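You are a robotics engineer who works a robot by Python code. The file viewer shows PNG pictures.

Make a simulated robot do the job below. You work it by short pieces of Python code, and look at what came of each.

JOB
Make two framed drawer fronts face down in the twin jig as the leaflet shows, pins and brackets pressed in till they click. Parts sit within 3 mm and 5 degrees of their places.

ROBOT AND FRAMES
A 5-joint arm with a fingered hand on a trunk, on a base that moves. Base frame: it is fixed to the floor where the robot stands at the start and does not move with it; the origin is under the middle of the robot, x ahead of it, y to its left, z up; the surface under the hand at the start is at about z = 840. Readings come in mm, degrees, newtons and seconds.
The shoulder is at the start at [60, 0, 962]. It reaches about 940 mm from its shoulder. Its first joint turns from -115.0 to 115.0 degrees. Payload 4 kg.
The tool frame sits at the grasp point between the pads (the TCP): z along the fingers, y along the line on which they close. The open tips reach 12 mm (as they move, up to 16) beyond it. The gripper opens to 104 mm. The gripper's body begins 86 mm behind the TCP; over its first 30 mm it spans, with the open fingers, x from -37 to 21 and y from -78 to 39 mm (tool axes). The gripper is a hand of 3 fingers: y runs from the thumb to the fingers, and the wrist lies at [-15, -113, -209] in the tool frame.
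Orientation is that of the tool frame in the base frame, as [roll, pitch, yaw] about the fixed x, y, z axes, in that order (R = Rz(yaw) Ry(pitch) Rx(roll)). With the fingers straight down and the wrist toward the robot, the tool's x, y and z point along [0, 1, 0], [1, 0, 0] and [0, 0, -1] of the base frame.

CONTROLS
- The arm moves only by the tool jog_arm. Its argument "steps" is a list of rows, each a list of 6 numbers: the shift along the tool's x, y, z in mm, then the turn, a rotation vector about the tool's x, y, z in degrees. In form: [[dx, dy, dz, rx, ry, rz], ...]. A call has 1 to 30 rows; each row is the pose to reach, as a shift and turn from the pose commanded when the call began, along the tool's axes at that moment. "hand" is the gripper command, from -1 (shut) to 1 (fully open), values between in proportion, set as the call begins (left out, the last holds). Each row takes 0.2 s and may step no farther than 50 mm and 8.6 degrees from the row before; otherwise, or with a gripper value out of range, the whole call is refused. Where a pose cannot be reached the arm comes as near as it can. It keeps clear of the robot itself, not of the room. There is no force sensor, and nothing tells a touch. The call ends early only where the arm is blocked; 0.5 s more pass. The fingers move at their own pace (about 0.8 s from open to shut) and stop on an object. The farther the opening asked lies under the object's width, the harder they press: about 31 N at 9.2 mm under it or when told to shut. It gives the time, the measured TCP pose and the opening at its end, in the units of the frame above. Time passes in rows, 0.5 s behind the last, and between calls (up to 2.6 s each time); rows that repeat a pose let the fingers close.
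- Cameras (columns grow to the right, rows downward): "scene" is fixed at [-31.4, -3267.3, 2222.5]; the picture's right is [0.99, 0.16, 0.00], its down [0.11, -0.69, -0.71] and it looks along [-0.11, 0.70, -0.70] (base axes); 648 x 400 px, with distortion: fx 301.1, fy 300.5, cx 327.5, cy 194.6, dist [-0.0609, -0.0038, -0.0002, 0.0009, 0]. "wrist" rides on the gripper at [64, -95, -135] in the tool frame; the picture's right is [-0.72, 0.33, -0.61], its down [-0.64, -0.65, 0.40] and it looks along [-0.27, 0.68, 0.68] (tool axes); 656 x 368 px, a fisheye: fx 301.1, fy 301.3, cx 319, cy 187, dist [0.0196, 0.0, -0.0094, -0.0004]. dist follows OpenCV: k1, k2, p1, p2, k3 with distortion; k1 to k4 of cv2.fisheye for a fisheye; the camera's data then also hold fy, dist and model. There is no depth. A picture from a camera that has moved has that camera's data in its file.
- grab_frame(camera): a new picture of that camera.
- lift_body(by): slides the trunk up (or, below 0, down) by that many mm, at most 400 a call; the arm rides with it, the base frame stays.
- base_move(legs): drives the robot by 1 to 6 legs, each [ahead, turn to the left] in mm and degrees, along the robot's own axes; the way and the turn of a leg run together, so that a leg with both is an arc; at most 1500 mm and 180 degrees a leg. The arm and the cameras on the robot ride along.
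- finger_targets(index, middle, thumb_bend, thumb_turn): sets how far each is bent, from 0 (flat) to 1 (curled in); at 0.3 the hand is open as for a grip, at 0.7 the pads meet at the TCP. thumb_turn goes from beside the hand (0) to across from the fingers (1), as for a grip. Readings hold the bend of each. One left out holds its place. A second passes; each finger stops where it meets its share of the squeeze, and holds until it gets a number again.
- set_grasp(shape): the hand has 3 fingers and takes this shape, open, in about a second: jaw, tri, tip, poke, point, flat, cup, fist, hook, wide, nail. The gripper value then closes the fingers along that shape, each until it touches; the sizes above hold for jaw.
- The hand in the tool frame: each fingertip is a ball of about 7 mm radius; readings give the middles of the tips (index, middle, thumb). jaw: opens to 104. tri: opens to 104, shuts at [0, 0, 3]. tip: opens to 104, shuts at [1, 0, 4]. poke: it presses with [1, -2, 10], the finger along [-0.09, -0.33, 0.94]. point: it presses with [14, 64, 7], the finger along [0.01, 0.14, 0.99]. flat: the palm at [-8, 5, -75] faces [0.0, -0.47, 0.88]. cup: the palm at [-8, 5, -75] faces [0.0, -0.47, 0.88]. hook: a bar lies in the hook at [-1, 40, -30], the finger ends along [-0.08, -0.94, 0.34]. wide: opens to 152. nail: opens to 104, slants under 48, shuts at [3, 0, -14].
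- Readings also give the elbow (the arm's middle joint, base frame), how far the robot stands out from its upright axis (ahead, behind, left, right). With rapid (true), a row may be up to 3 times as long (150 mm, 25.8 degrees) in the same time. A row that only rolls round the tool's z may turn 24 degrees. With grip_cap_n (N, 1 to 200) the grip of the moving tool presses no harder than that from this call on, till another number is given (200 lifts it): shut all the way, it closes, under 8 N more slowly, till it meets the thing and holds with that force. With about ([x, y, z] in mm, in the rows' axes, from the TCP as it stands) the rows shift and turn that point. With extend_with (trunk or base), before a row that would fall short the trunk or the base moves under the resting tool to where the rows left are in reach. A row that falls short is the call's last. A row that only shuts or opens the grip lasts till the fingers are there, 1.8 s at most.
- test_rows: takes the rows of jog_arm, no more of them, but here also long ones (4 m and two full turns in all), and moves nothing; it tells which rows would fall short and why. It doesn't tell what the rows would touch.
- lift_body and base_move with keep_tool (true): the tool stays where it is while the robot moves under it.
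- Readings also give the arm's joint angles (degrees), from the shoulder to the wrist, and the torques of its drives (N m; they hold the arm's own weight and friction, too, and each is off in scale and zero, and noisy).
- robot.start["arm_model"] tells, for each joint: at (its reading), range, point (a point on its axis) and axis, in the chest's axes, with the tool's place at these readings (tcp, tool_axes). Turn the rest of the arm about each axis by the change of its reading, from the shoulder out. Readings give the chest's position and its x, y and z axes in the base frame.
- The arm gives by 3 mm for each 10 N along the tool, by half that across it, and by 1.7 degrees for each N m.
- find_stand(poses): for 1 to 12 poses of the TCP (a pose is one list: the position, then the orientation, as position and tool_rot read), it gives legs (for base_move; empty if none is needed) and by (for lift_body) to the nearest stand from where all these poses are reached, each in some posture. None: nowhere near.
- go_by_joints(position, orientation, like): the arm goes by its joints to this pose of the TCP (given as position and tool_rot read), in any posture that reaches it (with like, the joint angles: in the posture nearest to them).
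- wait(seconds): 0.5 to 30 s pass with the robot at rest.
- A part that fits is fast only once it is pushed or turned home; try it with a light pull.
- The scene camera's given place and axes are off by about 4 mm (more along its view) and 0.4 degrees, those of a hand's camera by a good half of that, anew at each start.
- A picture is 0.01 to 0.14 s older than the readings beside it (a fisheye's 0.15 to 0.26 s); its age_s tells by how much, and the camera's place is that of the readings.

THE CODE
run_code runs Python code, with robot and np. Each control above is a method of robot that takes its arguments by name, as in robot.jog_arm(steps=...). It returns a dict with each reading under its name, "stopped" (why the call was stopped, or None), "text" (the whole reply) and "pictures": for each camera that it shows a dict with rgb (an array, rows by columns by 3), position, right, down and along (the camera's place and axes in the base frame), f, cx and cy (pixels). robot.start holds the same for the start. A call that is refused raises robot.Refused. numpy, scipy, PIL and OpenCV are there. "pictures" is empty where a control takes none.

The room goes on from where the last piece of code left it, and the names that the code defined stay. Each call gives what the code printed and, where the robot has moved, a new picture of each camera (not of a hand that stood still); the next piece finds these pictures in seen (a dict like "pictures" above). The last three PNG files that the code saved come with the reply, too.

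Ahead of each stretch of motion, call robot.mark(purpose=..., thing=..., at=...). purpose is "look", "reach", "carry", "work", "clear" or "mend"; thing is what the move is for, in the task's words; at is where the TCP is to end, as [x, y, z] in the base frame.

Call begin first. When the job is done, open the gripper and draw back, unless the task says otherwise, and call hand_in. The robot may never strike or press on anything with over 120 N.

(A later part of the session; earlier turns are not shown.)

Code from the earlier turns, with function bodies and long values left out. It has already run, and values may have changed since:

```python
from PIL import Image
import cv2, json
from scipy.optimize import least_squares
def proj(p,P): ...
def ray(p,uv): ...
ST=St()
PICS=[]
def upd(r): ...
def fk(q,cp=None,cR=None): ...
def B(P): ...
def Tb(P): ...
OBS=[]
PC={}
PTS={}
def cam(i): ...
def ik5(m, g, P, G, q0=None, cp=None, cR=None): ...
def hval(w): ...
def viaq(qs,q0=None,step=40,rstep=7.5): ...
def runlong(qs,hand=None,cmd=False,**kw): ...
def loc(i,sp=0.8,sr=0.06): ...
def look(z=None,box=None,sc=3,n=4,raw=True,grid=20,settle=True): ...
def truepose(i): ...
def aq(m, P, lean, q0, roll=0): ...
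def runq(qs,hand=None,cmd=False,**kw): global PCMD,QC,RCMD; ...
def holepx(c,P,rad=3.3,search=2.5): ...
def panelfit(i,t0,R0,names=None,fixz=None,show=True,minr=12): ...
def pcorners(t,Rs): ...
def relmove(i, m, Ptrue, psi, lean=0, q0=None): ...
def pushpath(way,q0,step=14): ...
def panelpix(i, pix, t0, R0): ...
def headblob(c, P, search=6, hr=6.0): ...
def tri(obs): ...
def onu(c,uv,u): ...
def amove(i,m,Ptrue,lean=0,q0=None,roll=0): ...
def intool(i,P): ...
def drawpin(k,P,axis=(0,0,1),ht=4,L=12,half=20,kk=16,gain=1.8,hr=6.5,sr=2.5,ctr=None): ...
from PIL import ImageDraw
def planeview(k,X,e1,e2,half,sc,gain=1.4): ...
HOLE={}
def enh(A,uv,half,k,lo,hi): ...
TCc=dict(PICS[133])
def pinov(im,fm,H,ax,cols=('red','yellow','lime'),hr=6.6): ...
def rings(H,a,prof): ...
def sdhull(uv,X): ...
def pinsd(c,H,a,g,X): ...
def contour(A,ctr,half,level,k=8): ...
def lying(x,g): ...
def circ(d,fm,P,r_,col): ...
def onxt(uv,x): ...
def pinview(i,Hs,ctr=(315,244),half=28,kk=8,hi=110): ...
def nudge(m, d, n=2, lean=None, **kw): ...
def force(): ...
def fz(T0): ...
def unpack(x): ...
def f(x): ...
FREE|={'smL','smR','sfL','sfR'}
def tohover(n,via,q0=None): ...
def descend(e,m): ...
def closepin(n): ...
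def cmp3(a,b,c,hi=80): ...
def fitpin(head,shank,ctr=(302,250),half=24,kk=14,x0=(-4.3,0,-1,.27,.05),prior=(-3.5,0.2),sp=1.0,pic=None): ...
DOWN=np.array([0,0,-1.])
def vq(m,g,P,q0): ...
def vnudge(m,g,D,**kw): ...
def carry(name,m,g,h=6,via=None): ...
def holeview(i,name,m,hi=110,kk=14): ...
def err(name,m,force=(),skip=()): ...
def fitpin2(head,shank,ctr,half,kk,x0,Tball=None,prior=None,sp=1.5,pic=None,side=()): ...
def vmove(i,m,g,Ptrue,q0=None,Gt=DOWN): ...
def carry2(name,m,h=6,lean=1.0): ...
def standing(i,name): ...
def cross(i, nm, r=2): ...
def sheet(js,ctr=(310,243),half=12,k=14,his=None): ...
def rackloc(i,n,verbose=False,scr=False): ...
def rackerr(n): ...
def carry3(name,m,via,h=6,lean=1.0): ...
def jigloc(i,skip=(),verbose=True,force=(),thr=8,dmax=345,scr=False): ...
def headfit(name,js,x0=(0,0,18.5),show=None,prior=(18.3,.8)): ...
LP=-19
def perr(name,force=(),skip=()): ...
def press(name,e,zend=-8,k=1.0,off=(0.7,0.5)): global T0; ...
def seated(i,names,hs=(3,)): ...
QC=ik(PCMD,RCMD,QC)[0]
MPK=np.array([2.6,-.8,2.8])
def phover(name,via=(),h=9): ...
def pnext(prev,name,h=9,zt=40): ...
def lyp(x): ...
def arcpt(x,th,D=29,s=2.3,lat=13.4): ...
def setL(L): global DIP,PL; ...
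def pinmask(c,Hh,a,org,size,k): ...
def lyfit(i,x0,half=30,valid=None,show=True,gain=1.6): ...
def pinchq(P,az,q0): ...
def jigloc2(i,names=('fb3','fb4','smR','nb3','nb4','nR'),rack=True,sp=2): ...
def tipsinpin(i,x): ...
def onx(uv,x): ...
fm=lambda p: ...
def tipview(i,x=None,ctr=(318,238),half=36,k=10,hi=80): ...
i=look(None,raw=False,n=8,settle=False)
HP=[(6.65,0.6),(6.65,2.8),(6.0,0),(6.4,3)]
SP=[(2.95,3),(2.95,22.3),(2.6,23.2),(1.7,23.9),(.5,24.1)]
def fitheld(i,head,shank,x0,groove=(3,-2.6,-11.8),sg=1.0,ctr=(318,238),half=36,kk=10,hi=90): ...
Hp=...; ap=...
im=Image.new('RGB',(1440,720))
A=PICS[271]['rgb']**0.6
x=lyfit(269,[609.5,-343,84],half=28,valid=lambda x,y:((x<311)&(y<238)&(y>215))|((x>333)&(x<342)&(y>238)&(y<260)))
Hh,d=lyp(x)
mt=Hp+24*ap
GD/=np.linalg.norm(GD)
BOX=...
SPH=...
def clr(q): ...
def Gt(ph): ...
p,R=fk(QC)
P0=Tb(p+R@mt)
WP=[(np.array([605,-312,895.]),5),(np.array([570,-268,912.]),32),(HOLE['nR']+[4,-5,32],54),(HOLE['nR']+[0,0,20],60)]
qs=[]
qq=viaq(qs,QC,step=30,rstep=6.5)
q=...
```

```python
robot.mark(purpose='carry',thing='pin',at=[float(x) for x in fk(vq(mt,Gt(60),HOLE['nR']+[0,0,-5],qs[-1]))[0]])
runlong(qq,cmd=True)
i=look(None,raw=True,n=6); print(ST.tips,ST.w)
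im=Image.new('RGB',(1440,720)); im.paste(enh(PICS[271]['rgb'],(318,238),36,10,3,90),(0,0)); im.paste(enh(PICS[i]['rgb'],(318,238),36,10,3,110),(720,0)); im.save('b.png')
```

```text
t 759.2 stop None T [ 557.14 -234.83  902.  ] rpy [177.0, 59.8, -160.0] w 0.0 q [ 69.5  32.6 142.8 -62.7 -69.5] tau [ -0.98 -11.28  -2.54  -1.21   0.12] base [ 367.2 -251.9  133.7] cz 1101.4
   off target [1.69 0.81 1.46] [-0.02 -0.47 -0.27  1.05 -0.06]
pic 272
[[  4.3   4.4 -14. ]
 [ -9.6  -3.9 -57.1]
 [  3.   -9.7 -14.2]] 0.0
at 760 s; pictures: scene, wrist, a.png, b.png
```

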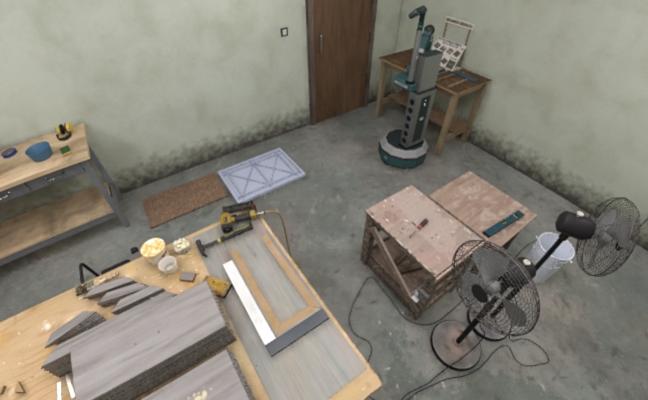

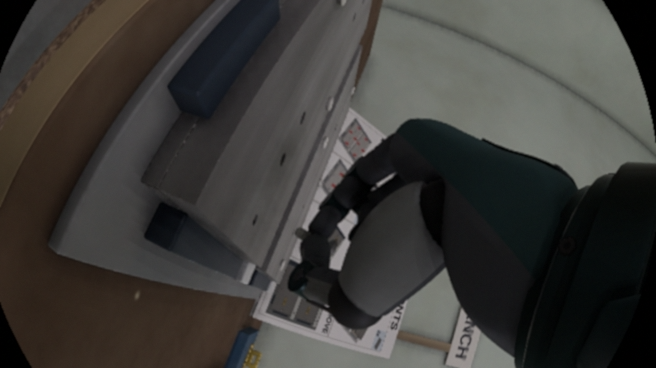

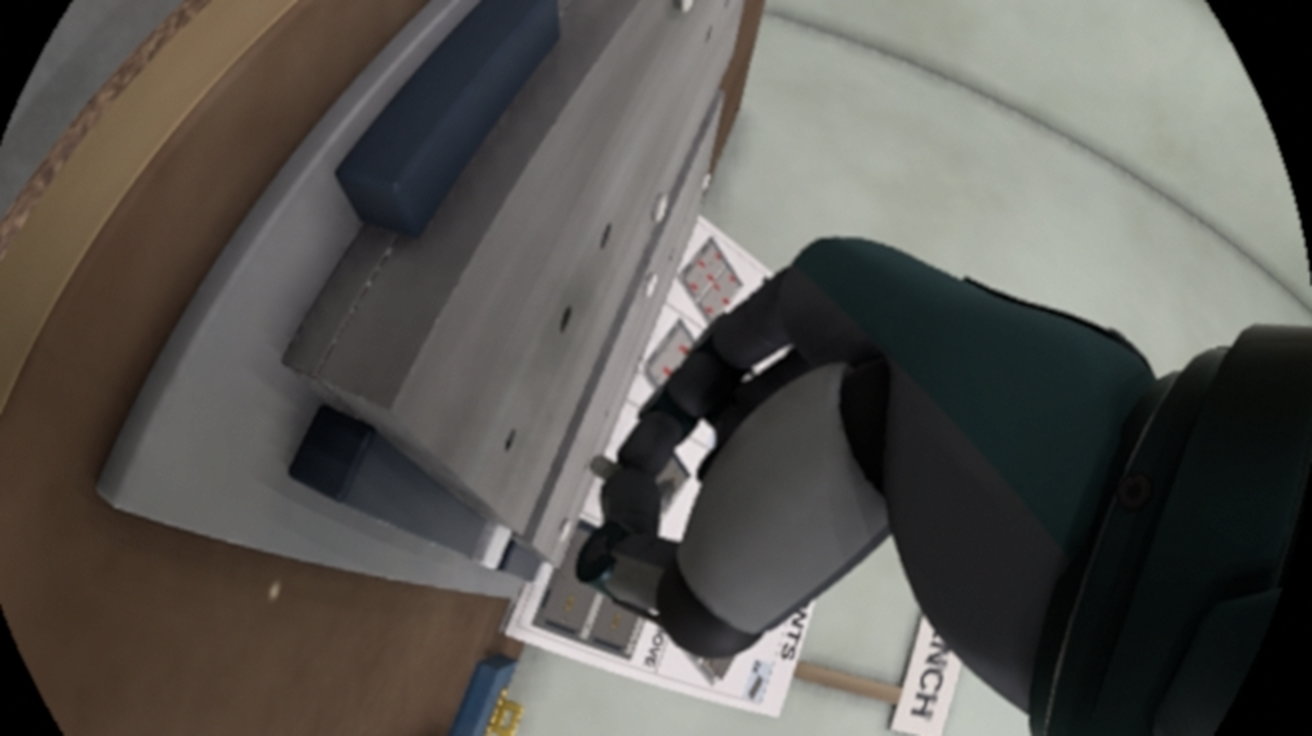

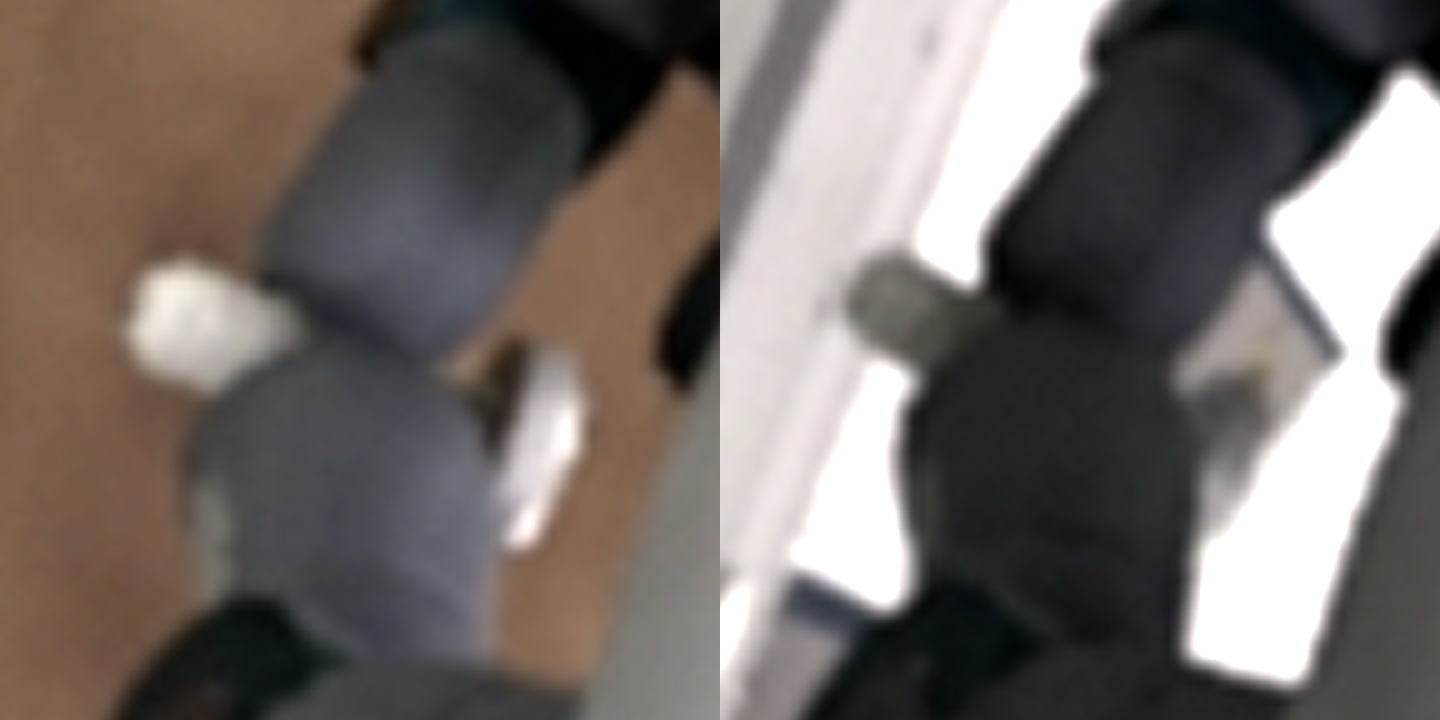

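```python
for n in ('nF','fN','fR','nN','fF','nL','fL'): PTS['p'+n]=B(HOLE[n]+[0,0,2.2])
def spot(i,X,sign,r=4,bg=7):
    c=cam(i); uv=proj(c,X); k=6; half=12
    A=cv2.warpAffine(PICS[i]['rgb'].mean(2).astype(np.float32),np.array([[1/k,0,uv[0]-half+.5/k],[0,1/k,uv[1]-half+.5/k]]),(2*half*k,2*half*k),flags=cv2.INTER_CUBIC|cv2.WARP_INVERSE_MAP)*sign
    Y,Xx=np.mgrid[:2*half*k,:2*half*k]; G=cv2.GaussianBlur(A,(0,0),k*.8); ctr=np.array([half*k,half*k])
    G2=np.where(np.hypot(Xx-ctr[0],Y-ctr[1])<r*k,G,-1e9); a,b=np.unravel_index(G2.argmax(),G2.shape); R_=np.hypot(Xx-b,Y-a)
    base=np.median(A[(R_>4*k)&(R_<bg*k)]); M=(A>base+.5*(G[a,b]-base))&(R_<10*k); nlab,lab=cv2.connectedComponents(M.astype(np.uint8)); M=lab==lab[a,b]
    w=(A-base)*M; return uv-half+(np.array([(w*Xx).sum(),(w*Y).sum()])/w.sum()+.5)/k,G[a,b]-base
def sideloc(i,names,sp=1.5,sr=.15):
    for it in range(2):
        OBS[:]=[o for o in OBS if not(o[0]==i)]; out={}
        for n in names:
            uv,s=spot(i,PTS[n],-1 if n[0]=='h' else 1); OBS.append((i,n,uv,None)); out[n]=uv
        loc(i,sp,sr)
    c=cam(i); print({n:(out[n]-proj(c,PTS[n])).round(2).tolist() for n in names})
    im=Image.new('RGB',(224*len(names),224))
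    for k,n in enumerate(names):
        uv=proj(c,PTS[n]); t=enh(PICS[i]['rgb'],uv,14,8,10,150); dr=ImageDraw.Draw(t); dr.ellipse([110,110,113,113],fill='red'); x=(out[n]-uv+14)*8-.5; dr.ellipse([x[0]-1,x[1]-1,x[0]+1,x[1]+1],fill='lime'); im.paste(t,(224*k,0))
    im.save('b.png')
sideloc(272,['hnR','hnb4','hnb3','pnF','pfN','pfR'])
Hp2,ap2=fitheld(272,[(556,372),(548,430),(515,520),(462,385)],[(128,300),(140,270),(175,254),(215,268),(250,287),(135,330),(160,352),(200,371)],np.r_[Hp,ap[1:]/ap[0]],groove=(3.4,-2.6,-12.5),hi=130)
p,R=truepose(272); print(Tb(p+R@(Hp2+24*ap2))-HOLE['nR'],Tb(R@ap2))
```

```text
loc [ 0.12  2.7  -0.27 -0.16  0.04 -0.06] res 0.83 6
loc [ 0.12  2.7  -0.27 -0.16  0.04 -0.06] res 0.83 6
{'hnR': [-0.06, 0.12], 'hnb4': [0.11, -0.83], 'hnb3': [-0.23, 0.31], 'pnF': [0.23, 0.03], 'pfN': [-0.02, -0.14], 'pfR': [0.03, 0.06]}
head [ -8.53  -0.26 -11.9 ] axis [ 0.98 -0.1   0.19] from z 79.2 tip [14.93 -2.61 -7.42] sd [0.28 0.51 0.59 0.02 0.03] res [ 0.2 -2.7 -0.8 -0.2 -0.8  0.  -1.8 -1.3 -1.4 -2.1 -1.  -1.4  0.4 -1.2 -2.8]
[ 6.37  4.7  21.65] [-0.34  0.05 -0.94]
at 760 s; pictures: b.png, a.png
```

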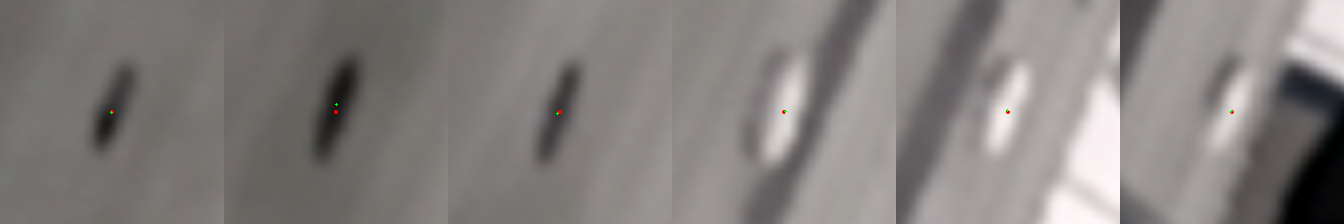

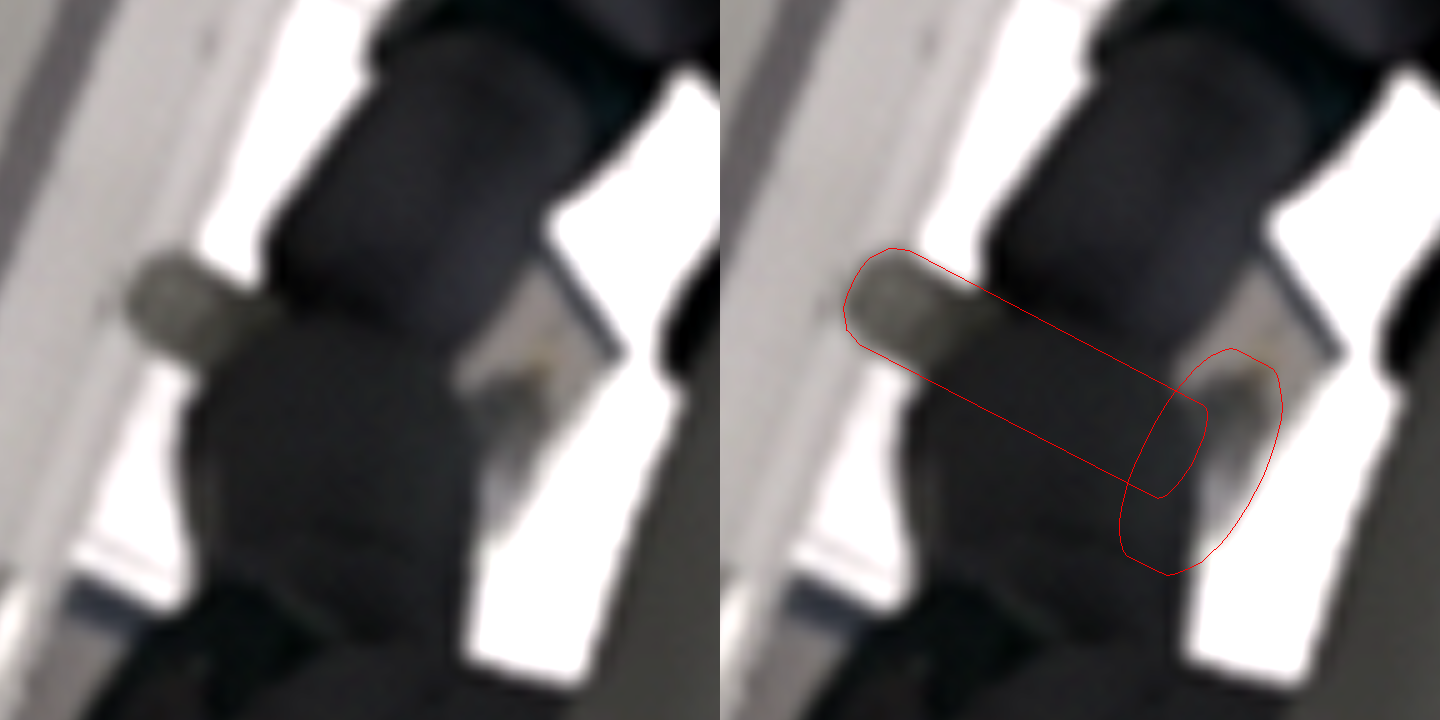

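```python
def fitheld2(i,shank,x0,groove=(3.4,-2.7,-11.6),yaw=-.11,ctr=(318,238),half=36,kk=10,hi=130,bias=0,head=()):
    g=lambda P:(np.array(P,float)+.5)/kk+[ctr[0]-half,ctr[1]-half]
    def ax(x): a=np.array([1.,x[3],x[4]]); return a/np.linalg.norm(a)
    def f(x):
        a=ax(x); v=np.array(groove)-x[:3]; v=v-(v@a)*a
        r=[(sdhull(proj(TCc,rings(x[:3],a,SP)),g(shank))-x[5])/.3,v/.4,[(x[3]-yaw)/.04,(x[4]-.22)/.08,(x[5]-bias)/.3]]
        if len(head): r.append((sdhull(proj(TCc,rings(x[:3],a,HP)),g(head))-x[5])/.8)
        return np.concatenate(r)
    rr=least_squares(f,np.r_[x0,bias]); x=rr.x; a=ax(x)
    print('head',x[:3],'axis',a,'from z %.1f'%np.degrees(np.arccos(a[2])),'tip',x[:3]+24*a,'bias %.2f'%x[5],'res',rr.fun.round(1))
    fm=lambda p:((np.array(p)-[ctr[0]-half,ctr[1]-half])*kk-.5); t=enh(PICS[i]['rgb'],ctr,half,kk,3,hi); t2=t.copy(); dr=ImageDraw.Draw(t2)
    for prof in (HP,SP):
        hull=cv2.convexHull(fm(proj(TCc,rings(x[:3],a,prof))).astype(np.float32))[:,0]; dr.line([tuple(h) for h in hull]+[tuple(hull[0])],fill='red')
    S=2*half*kk; im=Image.new('RGB',(2*S,S)); im.paste(t,(0,0)); im.paste(t2,(S,0)); im.save('a.png'); return x[:3],a
Hp2,ap2=fitheld2(272,[(128,300),(140,270),(175,254),(215,268),(250,287),(135,330),(160,352),(200,371)],np.r_[Hp,ap[1:]/ap[0]],bias=-.3)
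mt=Hp2+24*ap2; p,R=truepose(272); e=Tb(p+R@mt)-HOLE['nR']; print(e)
p0,R0=fk(QC); Pc=Tb(p0+R0@mt); tgt=np.array([2.0,.5,4.0])
qs=[vq(mt,Gt(ph),Pc+(tgt-e)*np.array([a,a,b]),QC) for ph,a,b in((60.5,.6,.35),(61,1,.7),(61,1,1))]
runq(qs,cmd=True)
i=look(None,raw=False,n=6); sideloc(i,['hnR','hnb4','hnb3','pnF']); p,R=truepose(i); e=Tb(p+R@mt)-HOLE['nR']; print(e,ST.tips)
def insview(i,Hh,a,hi=130):
    ctr=(300,232); half=24; kk=14; fm=lambda p:((np.array(p)-[ctr[0]-half,ctr[1]-half])*kk-.5); t=enh(PICS[i]['rgb'],ctr,half,kk,3,hi); t2=t.copy(); dr=ImageDraw.Draw(t2)
    hull=cv2.convexHull(fm(proj(TCc,rings(Hh,a,SP))).astype(np.float32))[:,0]; dr.line([tuple(h) for h in hull]+[tuple(hull[0])],fill='red')
    for x in fm(proj(cam(i),rings(B(HOLE['nR']),DOWN,[(3.25,0)]))): dr.ellipse([x[0]-1,x[1]-1,x[0]+1,x[1]+1],fill='cyan')
    im=Image.new('RGB',(1344,672)); im.paste(t,(0,0)); im.paste(t2,(672,0)); im.save('a.png')
insview(i,Hp2,ap2)
```

```text
head [ -7.65  -1.45 -13.69] axis [ 0.98 -0.11  0.18] from z 79.4 tip [15.81 -4.01 -9.28] bias -0.49 res [-0.1  0.7 -0.6  0.1 -0.1 -1.   0.4 -0.  -0.  -0.1  0.   0.  -0.4 -0.6]
[ 3.95  4.14 21.8 ]
t 760.7 stop None T [ 555.46 -240.02  884.7 ] rpy [177.5, 61.1, -159.4] w 0.0 q [ 69.7  37.  142.5 -67.6 -70.6] tau [ -0.33 -11.85  -1.97  -1.23   0.07] base [ 367.2 -251.9  133.7] cz 1101.4
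   off target [0.92 0.97 1.38] [-0.09 -0.42 -0.12  0.8  -0.45]
pic 273
loc [-2.62 -0.26  0.8  -0.24 -0.01 -0.66] res 1.32 4
loc [-2.67 -0.27  0.81 -0.24 -0.01 -0.67] res 1.33 4
{'hnR': [0.09, -0.19], 'hnb4': [-0.2, 0.39], 'hnb3': [-0.15, 0.09], 'pnF': [1.33, -0.31]}
[-2.52 -1.69  5.29] [[  4.3   4.4 -14. ]
 [ -9.6  -3.9 -57.1]
 [  3.   -9.7 -14.2]]
at 761 s; pictures: scene, wrist, b.png, a.png
```

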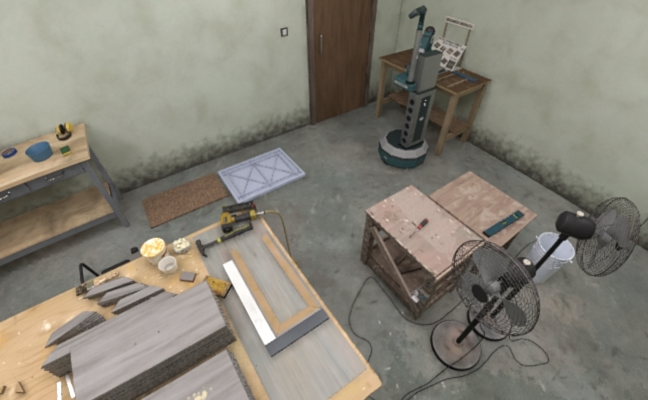

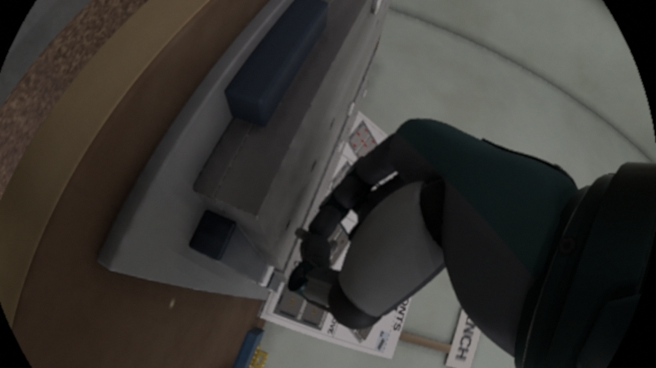

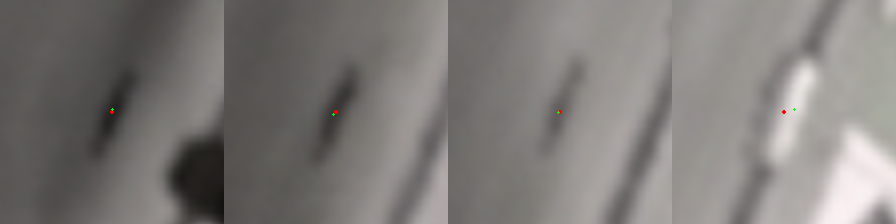

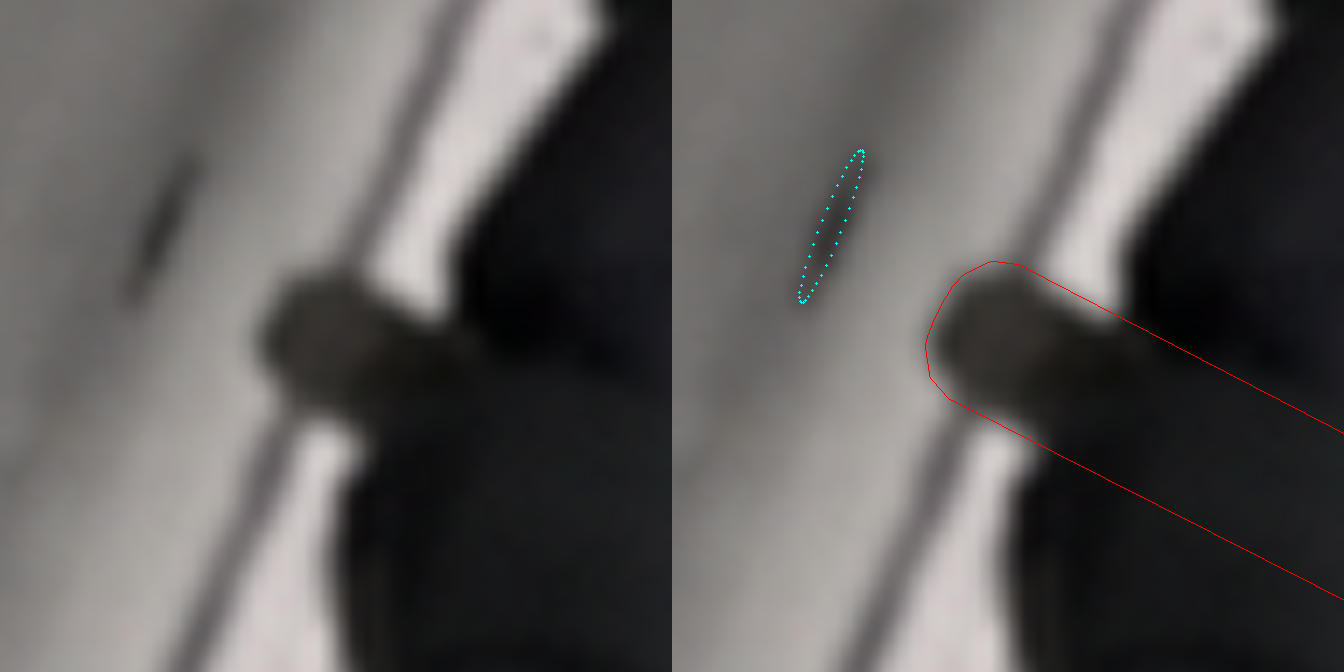

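```python
C=B([463.2,-255.3,871.2]); im=Image.new('RGB',(1344,672)); cs={}
for k,(j,X) in enumerate([(253,C),(254,C),(272,C),(273,C),(272,PTS['pnN']),(273,PTS['pnN']),(273,PTS['pfR']),(273,PTS['pfN'])]):
    uv=proj(cam(j),X); cs[k]=uv; t=enh(PICS[j]['rgb'],uv,14,12,10,110 if k<4 else 170); dr=ImageDraw.Draw(t); dr.ellipse([166,166,169,169],fill='red')
    if k>=4:
        for x in (proj(cam(j),rings(X+[0,0,.5],DOWN,[(6.65,0)]))-uv+14)*12-.5: dr.ellipse([x[0]-1,x[1]-1,x[0]+1,x[1]+1],fill='red')
    im.paste(t,(336*(k%4),336*(k//4)))
im.save('a.png'); print(cs)
```

```text
{0: array([ 35.82, 331.48]), 1: array([ 54.72, 298.46]), 2: array([186.78, 208.32]), 3: array([251.89, 220.33]), 4: array([343.12,  -5.07]), 5: array([375.06,   6.33]), 6: array([295.76, 264.53]), 7: array([340.98, 145.07])}
at 761 s; pictures: a.png
```

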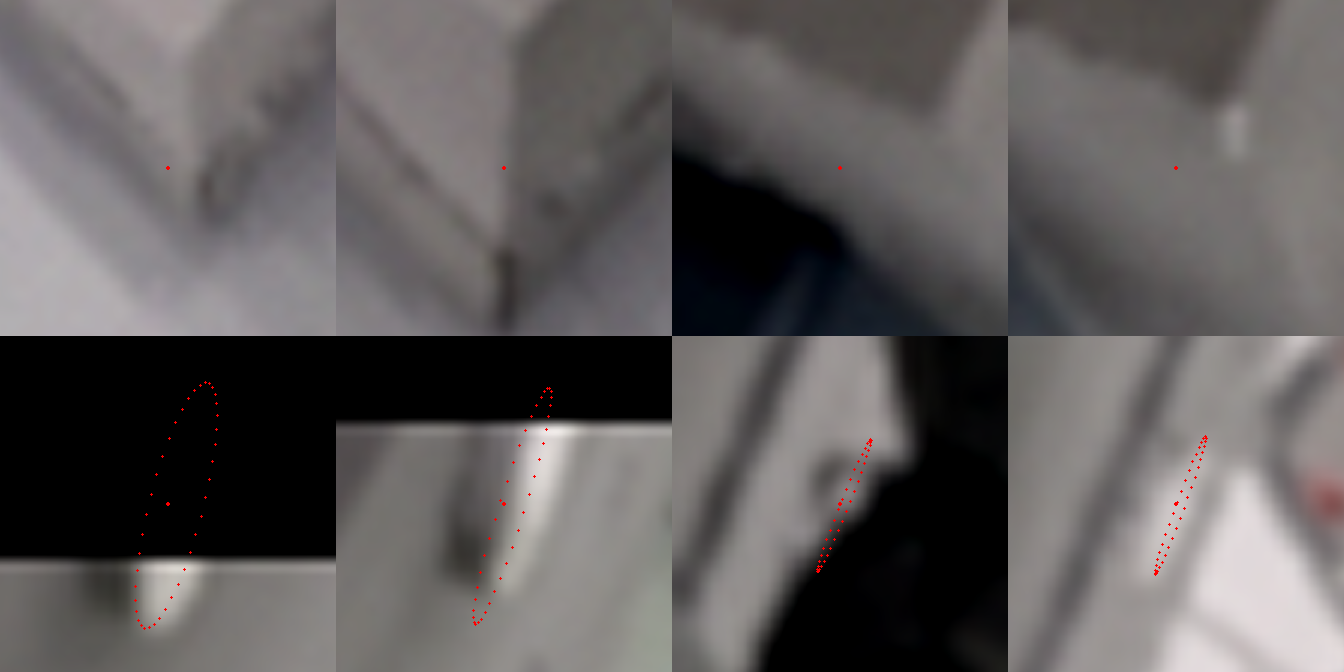

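```python
X,res=tri([(cam(253),np.array([37.7,322.5])),(cam(254),np.array([55.7,288.0])),(cam(272),np.array([195.2,204.4]))]); print(Tb(X),res); PTS['cNR']=X
PTS['pnNt']=B(HOLE['nN']+[0,0,2.7]); PTS['pnFt']=B(HOLE['nF']+[0,0,2.7])
uvN272=proj(cam(272),PTS['pnNt'])+[.6,.3]; uvN273=proj(cam(273),PTS['pnNt'])+[2.3,-2.5]
def addobs(i,D):
    for n,uv in D.items(): OBS[:]=[o for o in OBS if not(o[0]==i and o[1]==n)]; OBS.append((i,n,np.array(uv,float),None))
addobs(272,{'cNR':(195.2,204.4),'pnNt':uvN272}); loc(272,1.5,.15)
o=[o for o in OBS if o[0]==273 and o[1]=='pnF'][0]; OBS[:]=[x for x in OBS if not(x[0]==273 and x[1]=='pnF')]
# far points carried over from the picture before
A=PICS[272]['rgb'].mean(2).astype(np.uint8); A2=PICS[273]['rgb'].mean(2).astype(np.uint8)
far=np.array([[389,357],[253,317],[358,131],[468,340]],np.float32); guess_=far+np.array([[1,0],[7,0],[3,2],[-1,0]],np.float32)
nx,st,er=cv2.calcOpticalFlowPyrLK(A,A2,far[:,None],guess_[:,None].copy(),winSize=(15,15),maxLevel=1,flags=cv2.OPTFLOW_USE_INITIAL_FLOW); print(nx[:,0],er.ravel())
c=cam(272); n_=B([np.cos(np.radians(30.5)),0,-np.sin(np.radians(30.5))]); O=B([849,105.7,844.9]); D={}
for k in range(3):
    d_=ray(c,far[k:k+1].astype(float))[0]; X=np.array(c['position'])+d_*((O-c['position'])@n_)/(d_@n_); PTS['lf%d'%k]=X; D['lf%d'%k]=nx[k,0]
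addobs(273,dict(D,cNR=(257.0,215.4),pnNt=uvN273,pnFt=o[2])); loc(273,1.5,.15)
for j in (272,273):
    c=cam(j); print({o[1]:(o[2]-proj(c,PTS[o[1]])).round(1).tolist() for o in OBS if o[0]==j}); p,R=truepose(j); print(j,Tb(p+R@mt)-HOLE['nR'])
insview(273,Hp2,ap2)
```

```text
[ 465.74 -253.49  871.66] [np.float64(1.6), np.float64(2.0), np.float64(2.4)]
loc [ 0.59  1.96 -0.42 -0.13 -0.03  0.09] res 0.83 8
[[391.52 357.35]
 [260.3  317.62]
 [369.19 115.51]
 [467.95 341.13]] [ 0.85  6.08 21.74  4.51]
loc [ 0.91  2.19  0.24 -0.31 -0.01 -0.04] res 17.48 9
{'hnR': [-0.4, 0.8], 'hnb4': [-0.2, -0.4], 'hnb3': [-0.5, 0.5], 'pnF': [0.2, -0.1], 'pfN': [0.1, -0.2], 'pfR': [0.2, 0.1], 'cNR': [0.2, -0.1], 'pnNt': [0.2, -0.0]}
272 [ 3.7   3.68 21.84]
{'hnR': [-0.1, -0.5], 'hnb4': [-1.0, 1.1], 'hnb3': [-1.2, 1.2], 'lf0': [0.2, 0.1], 'lf1': [-0.1, 0.6], 'lf2': [3.7, -17.5], 'cNR': [0.2, -0.1], 'pnNt': [0.5, -0.0], 'pnFt': [0.0, -0.5]}
273 [ 1.35 -0.69  4.58]
at 761 s; pictures: a.png
```

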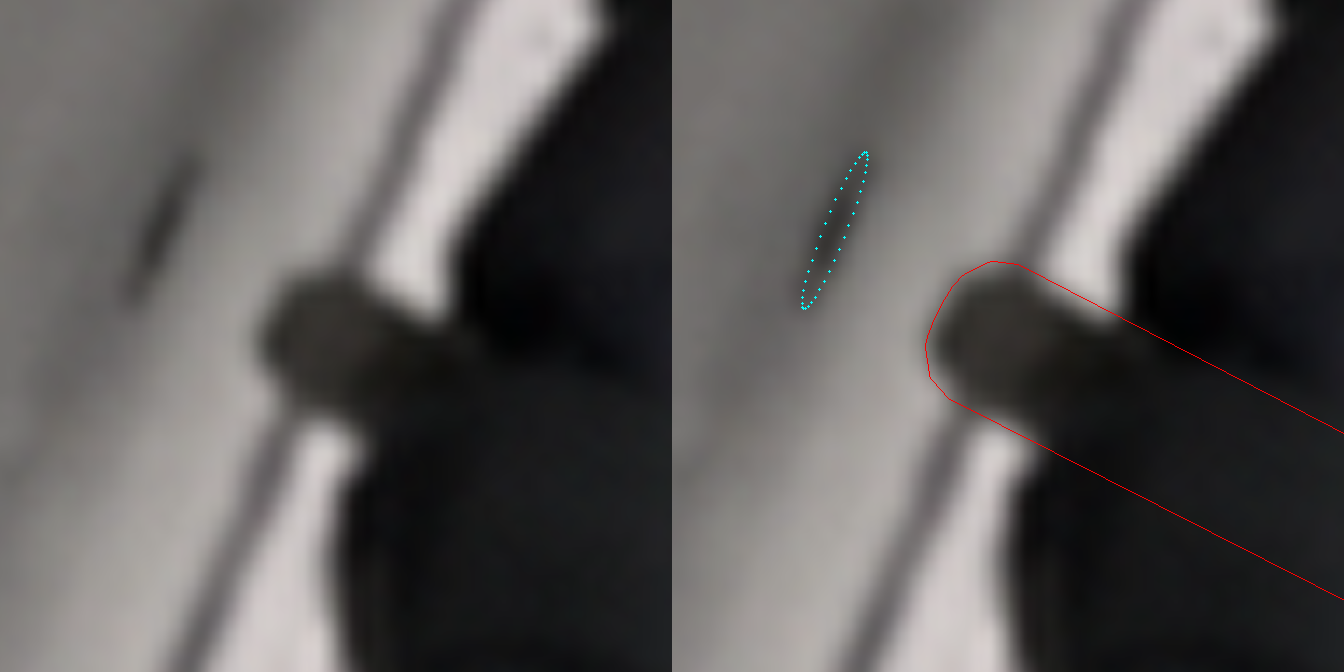

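```python
OBS[:]=[o for o in OBS if not(o[0]==273 and o[1]=='lf2')]; loc(273,1.5,.15); p,R=truepose(273); e=Tb(p+R@mt)-HOLE['nR']; print(e)
p0,R0=fk(QC); Pc=Tb(p0+R0@mt); T0=ST.tau.copy()
qs=[vq(mt,Gt(ph),Pc+np.array(t)-e,QC) for ph,t in((61.5,(1.0,.3,2.4)),(62,(.6,.2,0.2)),(62.5,(.1,.1,-2.2)))]
runq(qs,cmd=True)
i=look(None,raw=False,n=6); print(fz(T0),ST.tau-T0,ST.tips)
PC[i]=PC[273]; insview(i,Hp2,ap2); p,R=truepose(i); print(Tb(p+R@mt)-HOLE['nR'])
```

```text
loc [ 1.1   2.18  0.13 -0.22  0.05  0.03] res 1.12 8
[ 1.44 -0.59  4.56]
t 762.3 stop None T [ 553.52 -238.15  877.7 ] rpy [177.3, 62.4, -159.0] w 0.0 q [ 69.5  39.2 142.4 -70.8 -71.5] tau [ -0.38 -11.44  -1.83  -0.84   0.05] base [ 367.3 -251.9  133.7] cz 1101.4
   off target [0.71 0.79 1.81] [-0.07 -0.56 -0.05  0.9  -0.29]
pic 274
[ 0.5  0.4 -0.1] [0.15 0.44 0.28 0.03 0.01] [[  4.3   4.4 -14. ]
 [ -9.6  -3.9 -57.1]
 [  2.6 -10.3 -14.9]]
[ 1.65  0.51 -1.87]
at 763 s; pictures: scene, wrist, a.png
```

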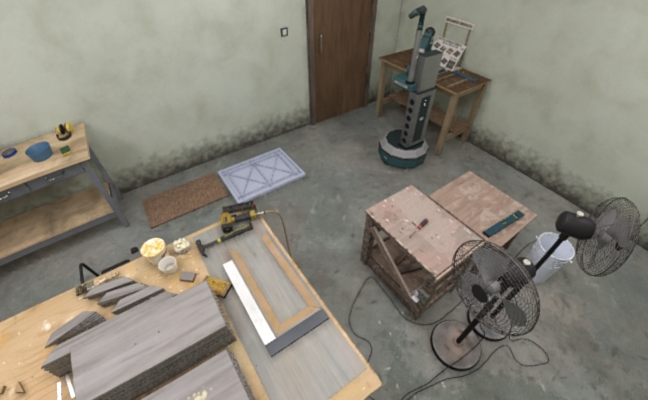

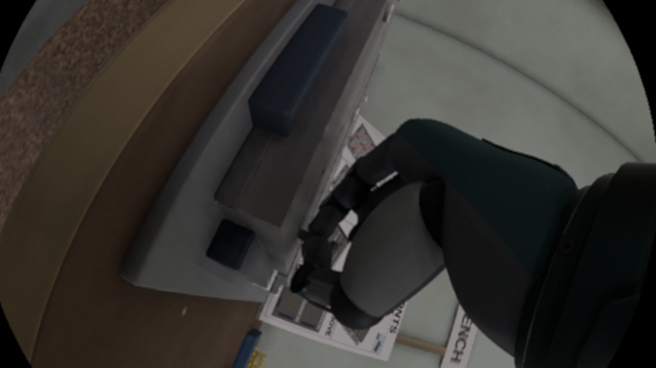

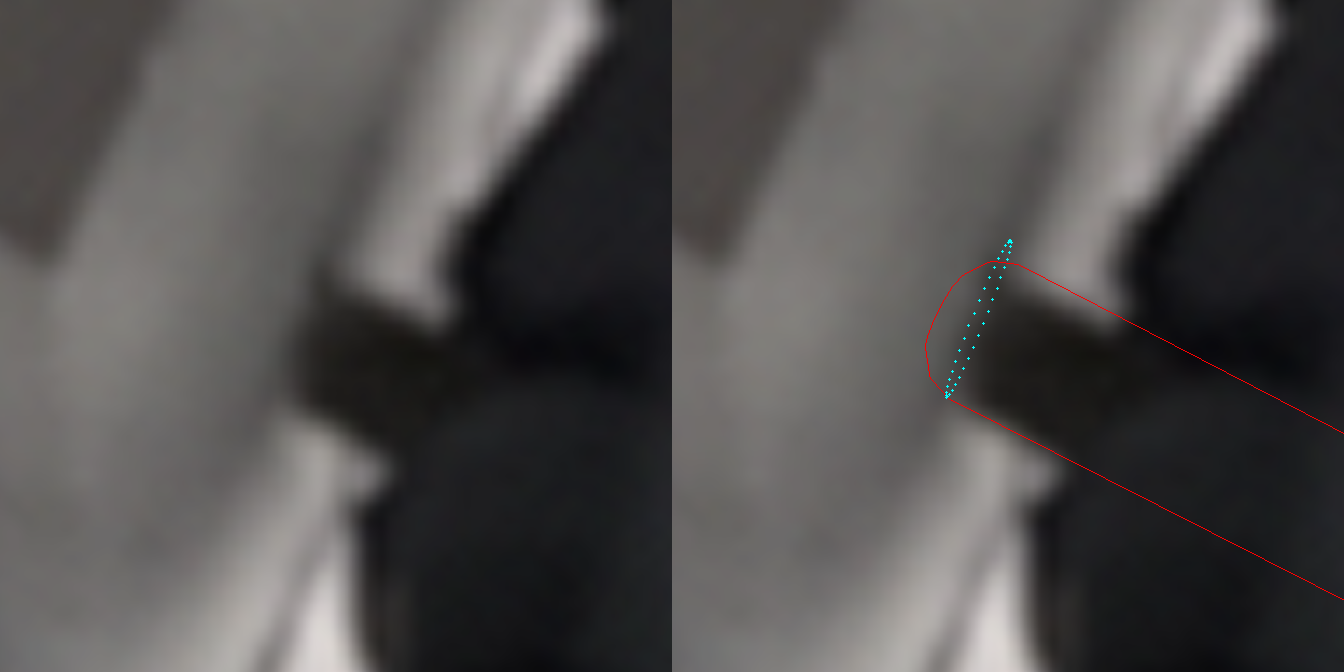

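```python
p0,R0=fk(QC); Pc=Tb(p0+R0@mt)
qs=[vq(mt,Gt(ph),Pc+np.array(t),QC) for ph,t in((64.5,(-.4,0,-1.2)),(67,(-.7,-.1,-2.4)),(69,(-.9,-.1,-3.6)))]
runq(qs,cmd=True)
i=look(None,raw=False,n=6); print(fz(T0),ST.tau-T0,ST.tips)
PC[i]=PC[273]; insview(i,Hp2,ap2); p,R=truepose(i); print(Tb(p+R@mt)-HOLE['nR'])
enh(PICS[i]['rgb'],(318,238),36,10,3,130).save('b.png')
```

```text
t 763.6 stop None T [ 549.61 -237.01  875.  ] rpy [176.5, 68.7, -158.0] w 0.0 q [ 69.1  44.1 142.4 -80.5 -75.8] tau [ -0.42 -12.32  -1.49  -1.2    0.02] base [ 367.2 -251.9  133.7] cz 1101.4
   off target [0.61 0.84 1.07] [-0.07 -0.62  0.01  1.06 -0.19]
pic 275
[ 2.1  1.3 -0.9] [ 0.35 -0.26  0.89  0.02  0.  ] [[  4.3   4.4 -14. ]
 [ -9.6  -3.9 -57.1]
 [  2.6 -10.3 -14.9]]
[-0.89  1.07 -6.76]
at 764 s; pictures: scene, wrist, a.png, b.png
```

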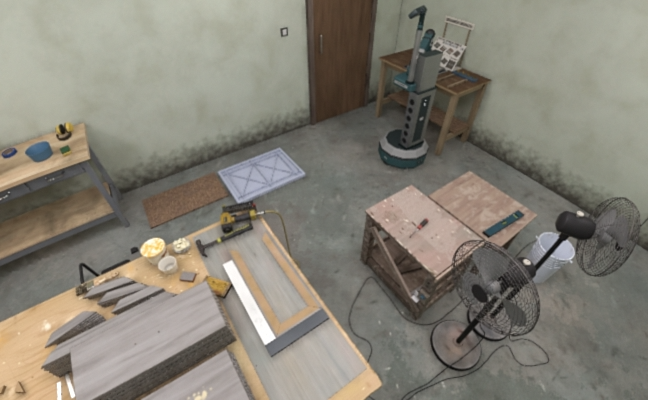

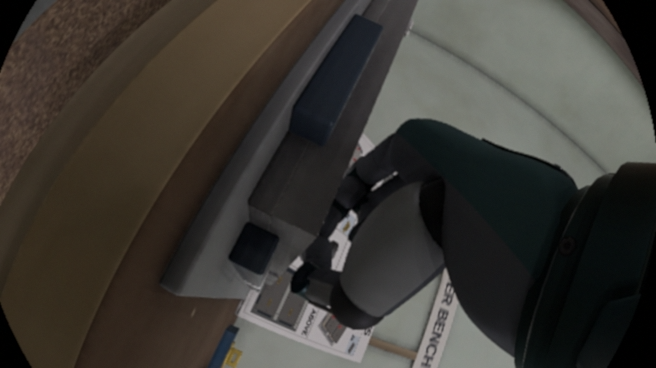

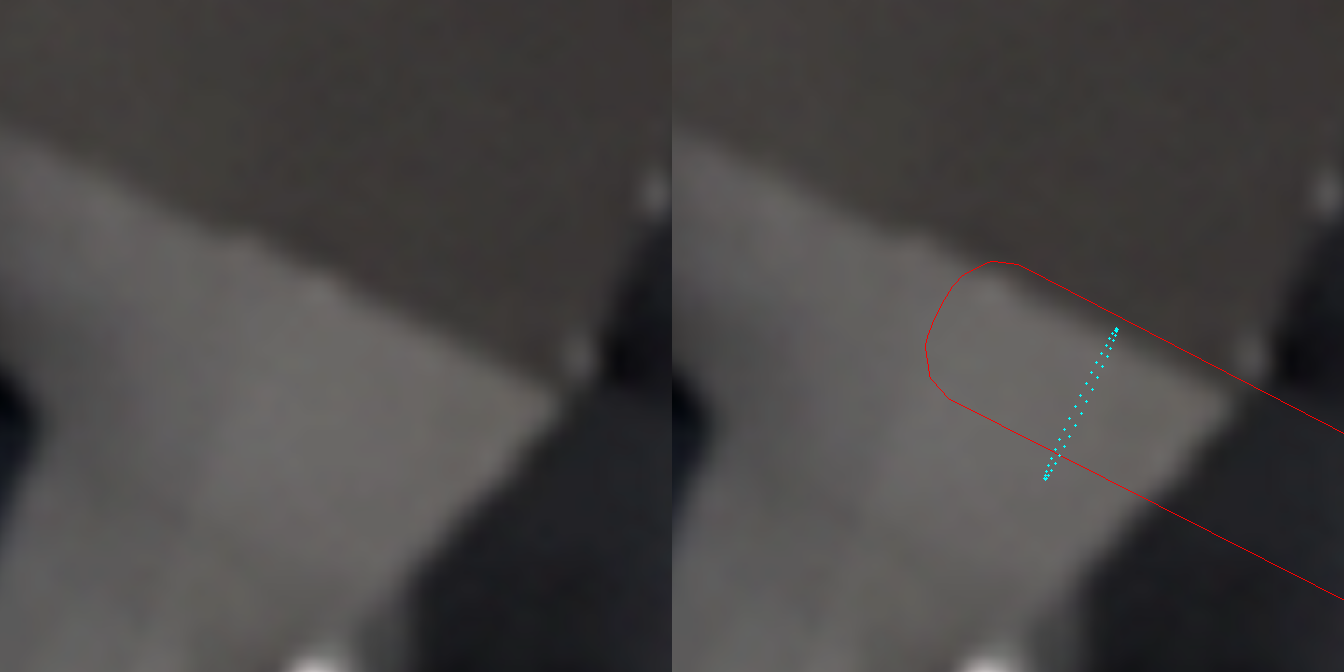

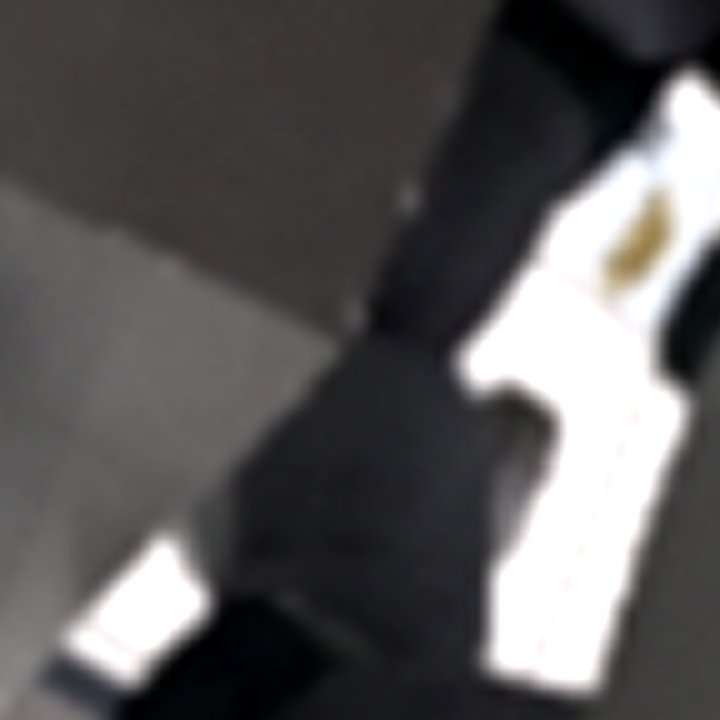

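```python
robot.mark(purpose='clear',thing='pin',at=[float(x) for x in B(HOLE['nR']+[-10,0,55])])
p0,R0=fk(QC); Pc=Tb(p0+R0@mt); zb=-Tb(R0[:,2]); zb[2]=0; zb/=np.linalg.norm(zb)
qs=[QC.copy()]*3+[vq(mt,Gt(69),Pc+zb*3+[0,0,3],QC),vq(mt,Gt(68),Pc+zb*10+[0,0,13],QC),vq(mt,Gt(63),Pc+zb*12+[0,0,30],QC),vq(mt,Gt(57),Pc+zb*10+[0,0,45],QC)]
runq(qs,cmd=True,hand=hval(26))
i=look(None,raw=True); FREE.discard('nR'); print(ST.tips)
PC[i]=PC[272]; standing(i,'nR').save('b.png')
```

```text
t 766.8 stop None T [ 544.21 -235.41  916.  ] rpy [177.6, 57.1, -159.8] w 26.6 q [ 69.1  26.9 145.4 -57.5 -67.7] tau [ -0.71 -10.92  -3.01  -1.3    0.1 ] base [ 367.3 -251.9  133.7] cz 1101.3
   off target [1.32 0.41 1.04] [-0.02 -0.3  -0.19  0.67 -0.45]
pic 276
[[  2.4  19.5 -13.4]
 [ -9.3  -4.6 -48.1]
 [  1.8 -20.4 -14.5]]
at 767 s; pictures: scene, wrist, a.png, b.png
```

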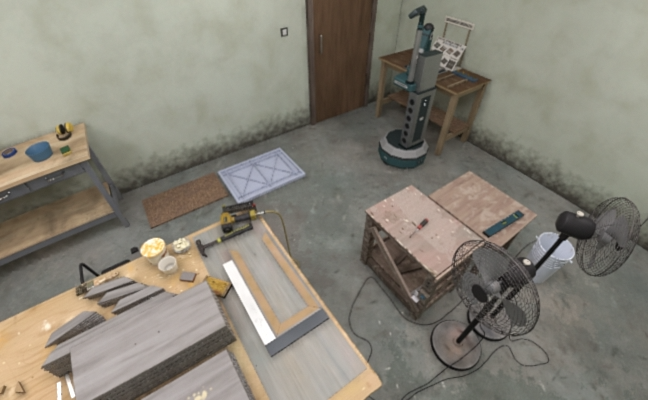

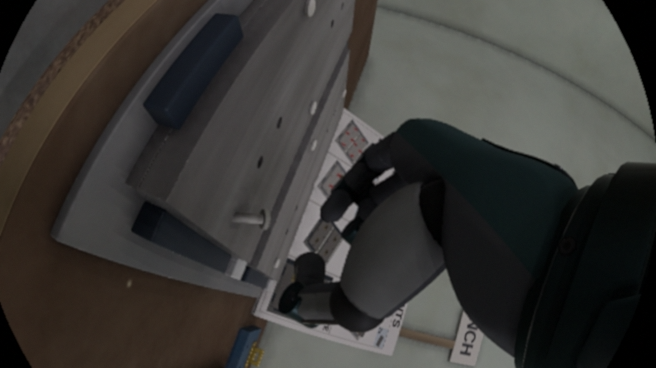

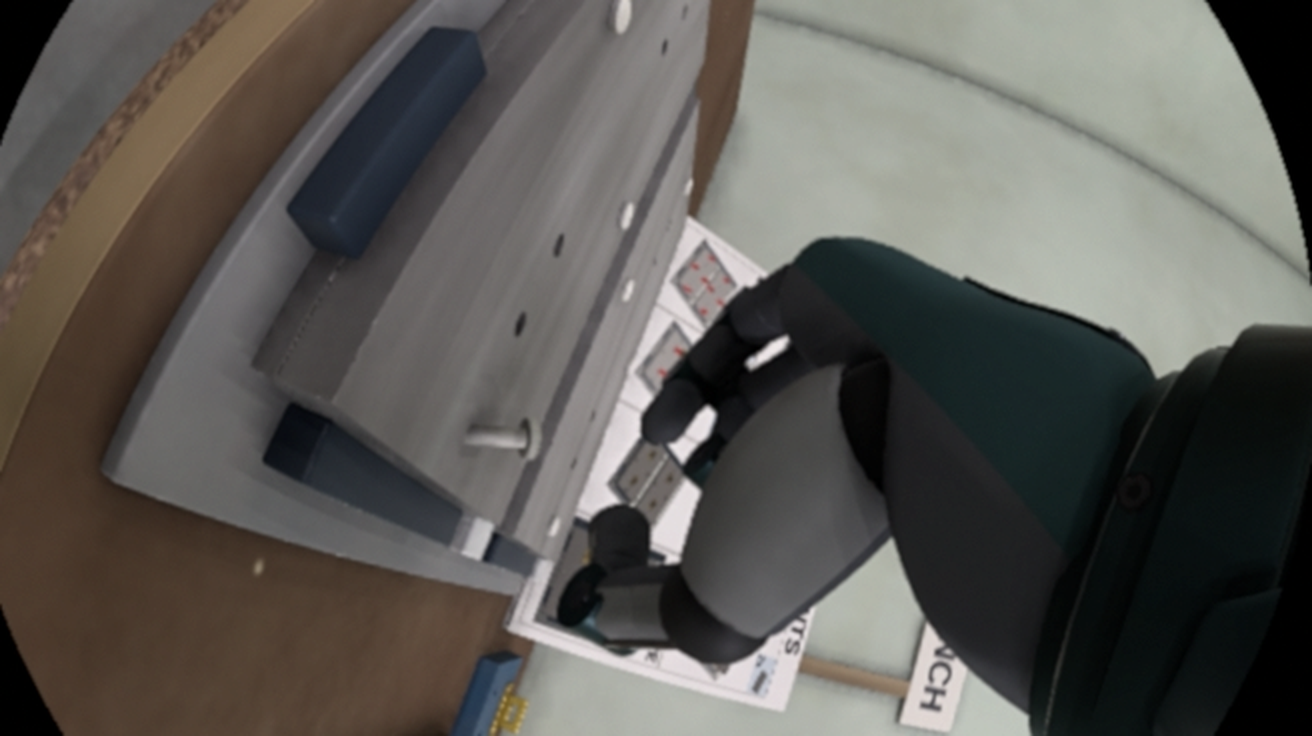

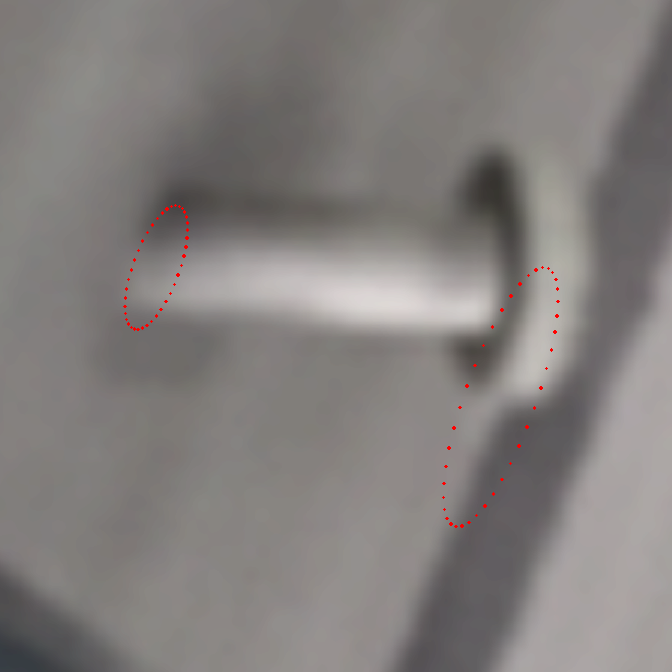

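```python
sideloc(276,['hnb4','hnb3','pnF','pfN','pfR','pnN'])
r=upd(robot.set_grasp(shape='poke')); print(ST.tips)
P=HOLE['nR']+[7,5,44]; robot.mark(purpose='reach',thing='pin',at=[float(x) for x in B(P)])
q2=aq(MPK,P,LP,QC); q1=(QC+q2)/2; p,R=fk(q1); q1=ik5(MPK,R.T@DOWN,B(Tb(p+R@MPK)*[1,1,0]+[0,0,925]),DOWN,q1)[0]
qq=viaq([q1,q2],QC,step=30); print(len(qq),[round(Tb(fk(q)[0]+fk(q)[1]@MPK)[2]) for q in qq])
runlong(qq,cmd=True)
i=look(None,raw=False); jigloc(i,force=()); standing(i,'nR').save('b.png'); p,R=truepose(i); print(Tb(p+R@ST.tips[0])-HOLE['nR'],ST.tips[0])
```

```text
loc [ 0.76  2.14 -0.57 -0.1  -0.17 -0.01] res 0.66 6
loc [ 0.81  2.51 -0.75 -0.09 -0.18 -0.03] res 0.65 6
{'hnb4': [-0.16, -0.06], 'hnb3': [-0.4, 0.12], 'pnF': [0.14, -0.17], 'pfN': [-0.3, 0.21], 'pfR': [0.37, -0.08], 'pnN': [0.65, -0.01]}
[[  1.9   4.2   4.3]
 [ -8.9  -4.  -42.3]
 [ 11.7   1.4 -38.2]]
11 [915, 919, 924, 926, 926, 923, 920, 918, 917, 916, 915]
t 771.6 stop None T [ 548.23 -230.95  919.1 ] rpy [161.0, 0.4, 150.2] w 0.1 q [ 73.7  21.  140.4 -37.4  -0.5] tau [ -0.42 -10.21  -4.44  -1.16   0.05] base [ 367.2 -251.9  133.7] cz 1101.4
   off target [2.28 1.57 1.5 ] [-0.14 -0.09 -0.47  0.56 -0.5 ]
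pic 277
loc [-1.51  1.11 -0.77 -0.2  -0.12 -0.3 ] res 0.49 5
loc [-1.52  1.1  -0.76 -0.2  -0.13 -0.3 ] res 0.48 5
{'nb1': [0.14, -0.06], 'nb2': [-0.0, 0.2], 'nb3': [-0.01, -0.06], 'nb4': [-0.12, -0.19], 'smR': [0.23, 0.47]}
[10.8   6.98 46.32] [1.9 0.8 3.8]
at 772 s; pictures: scene, wrist, b.png
```

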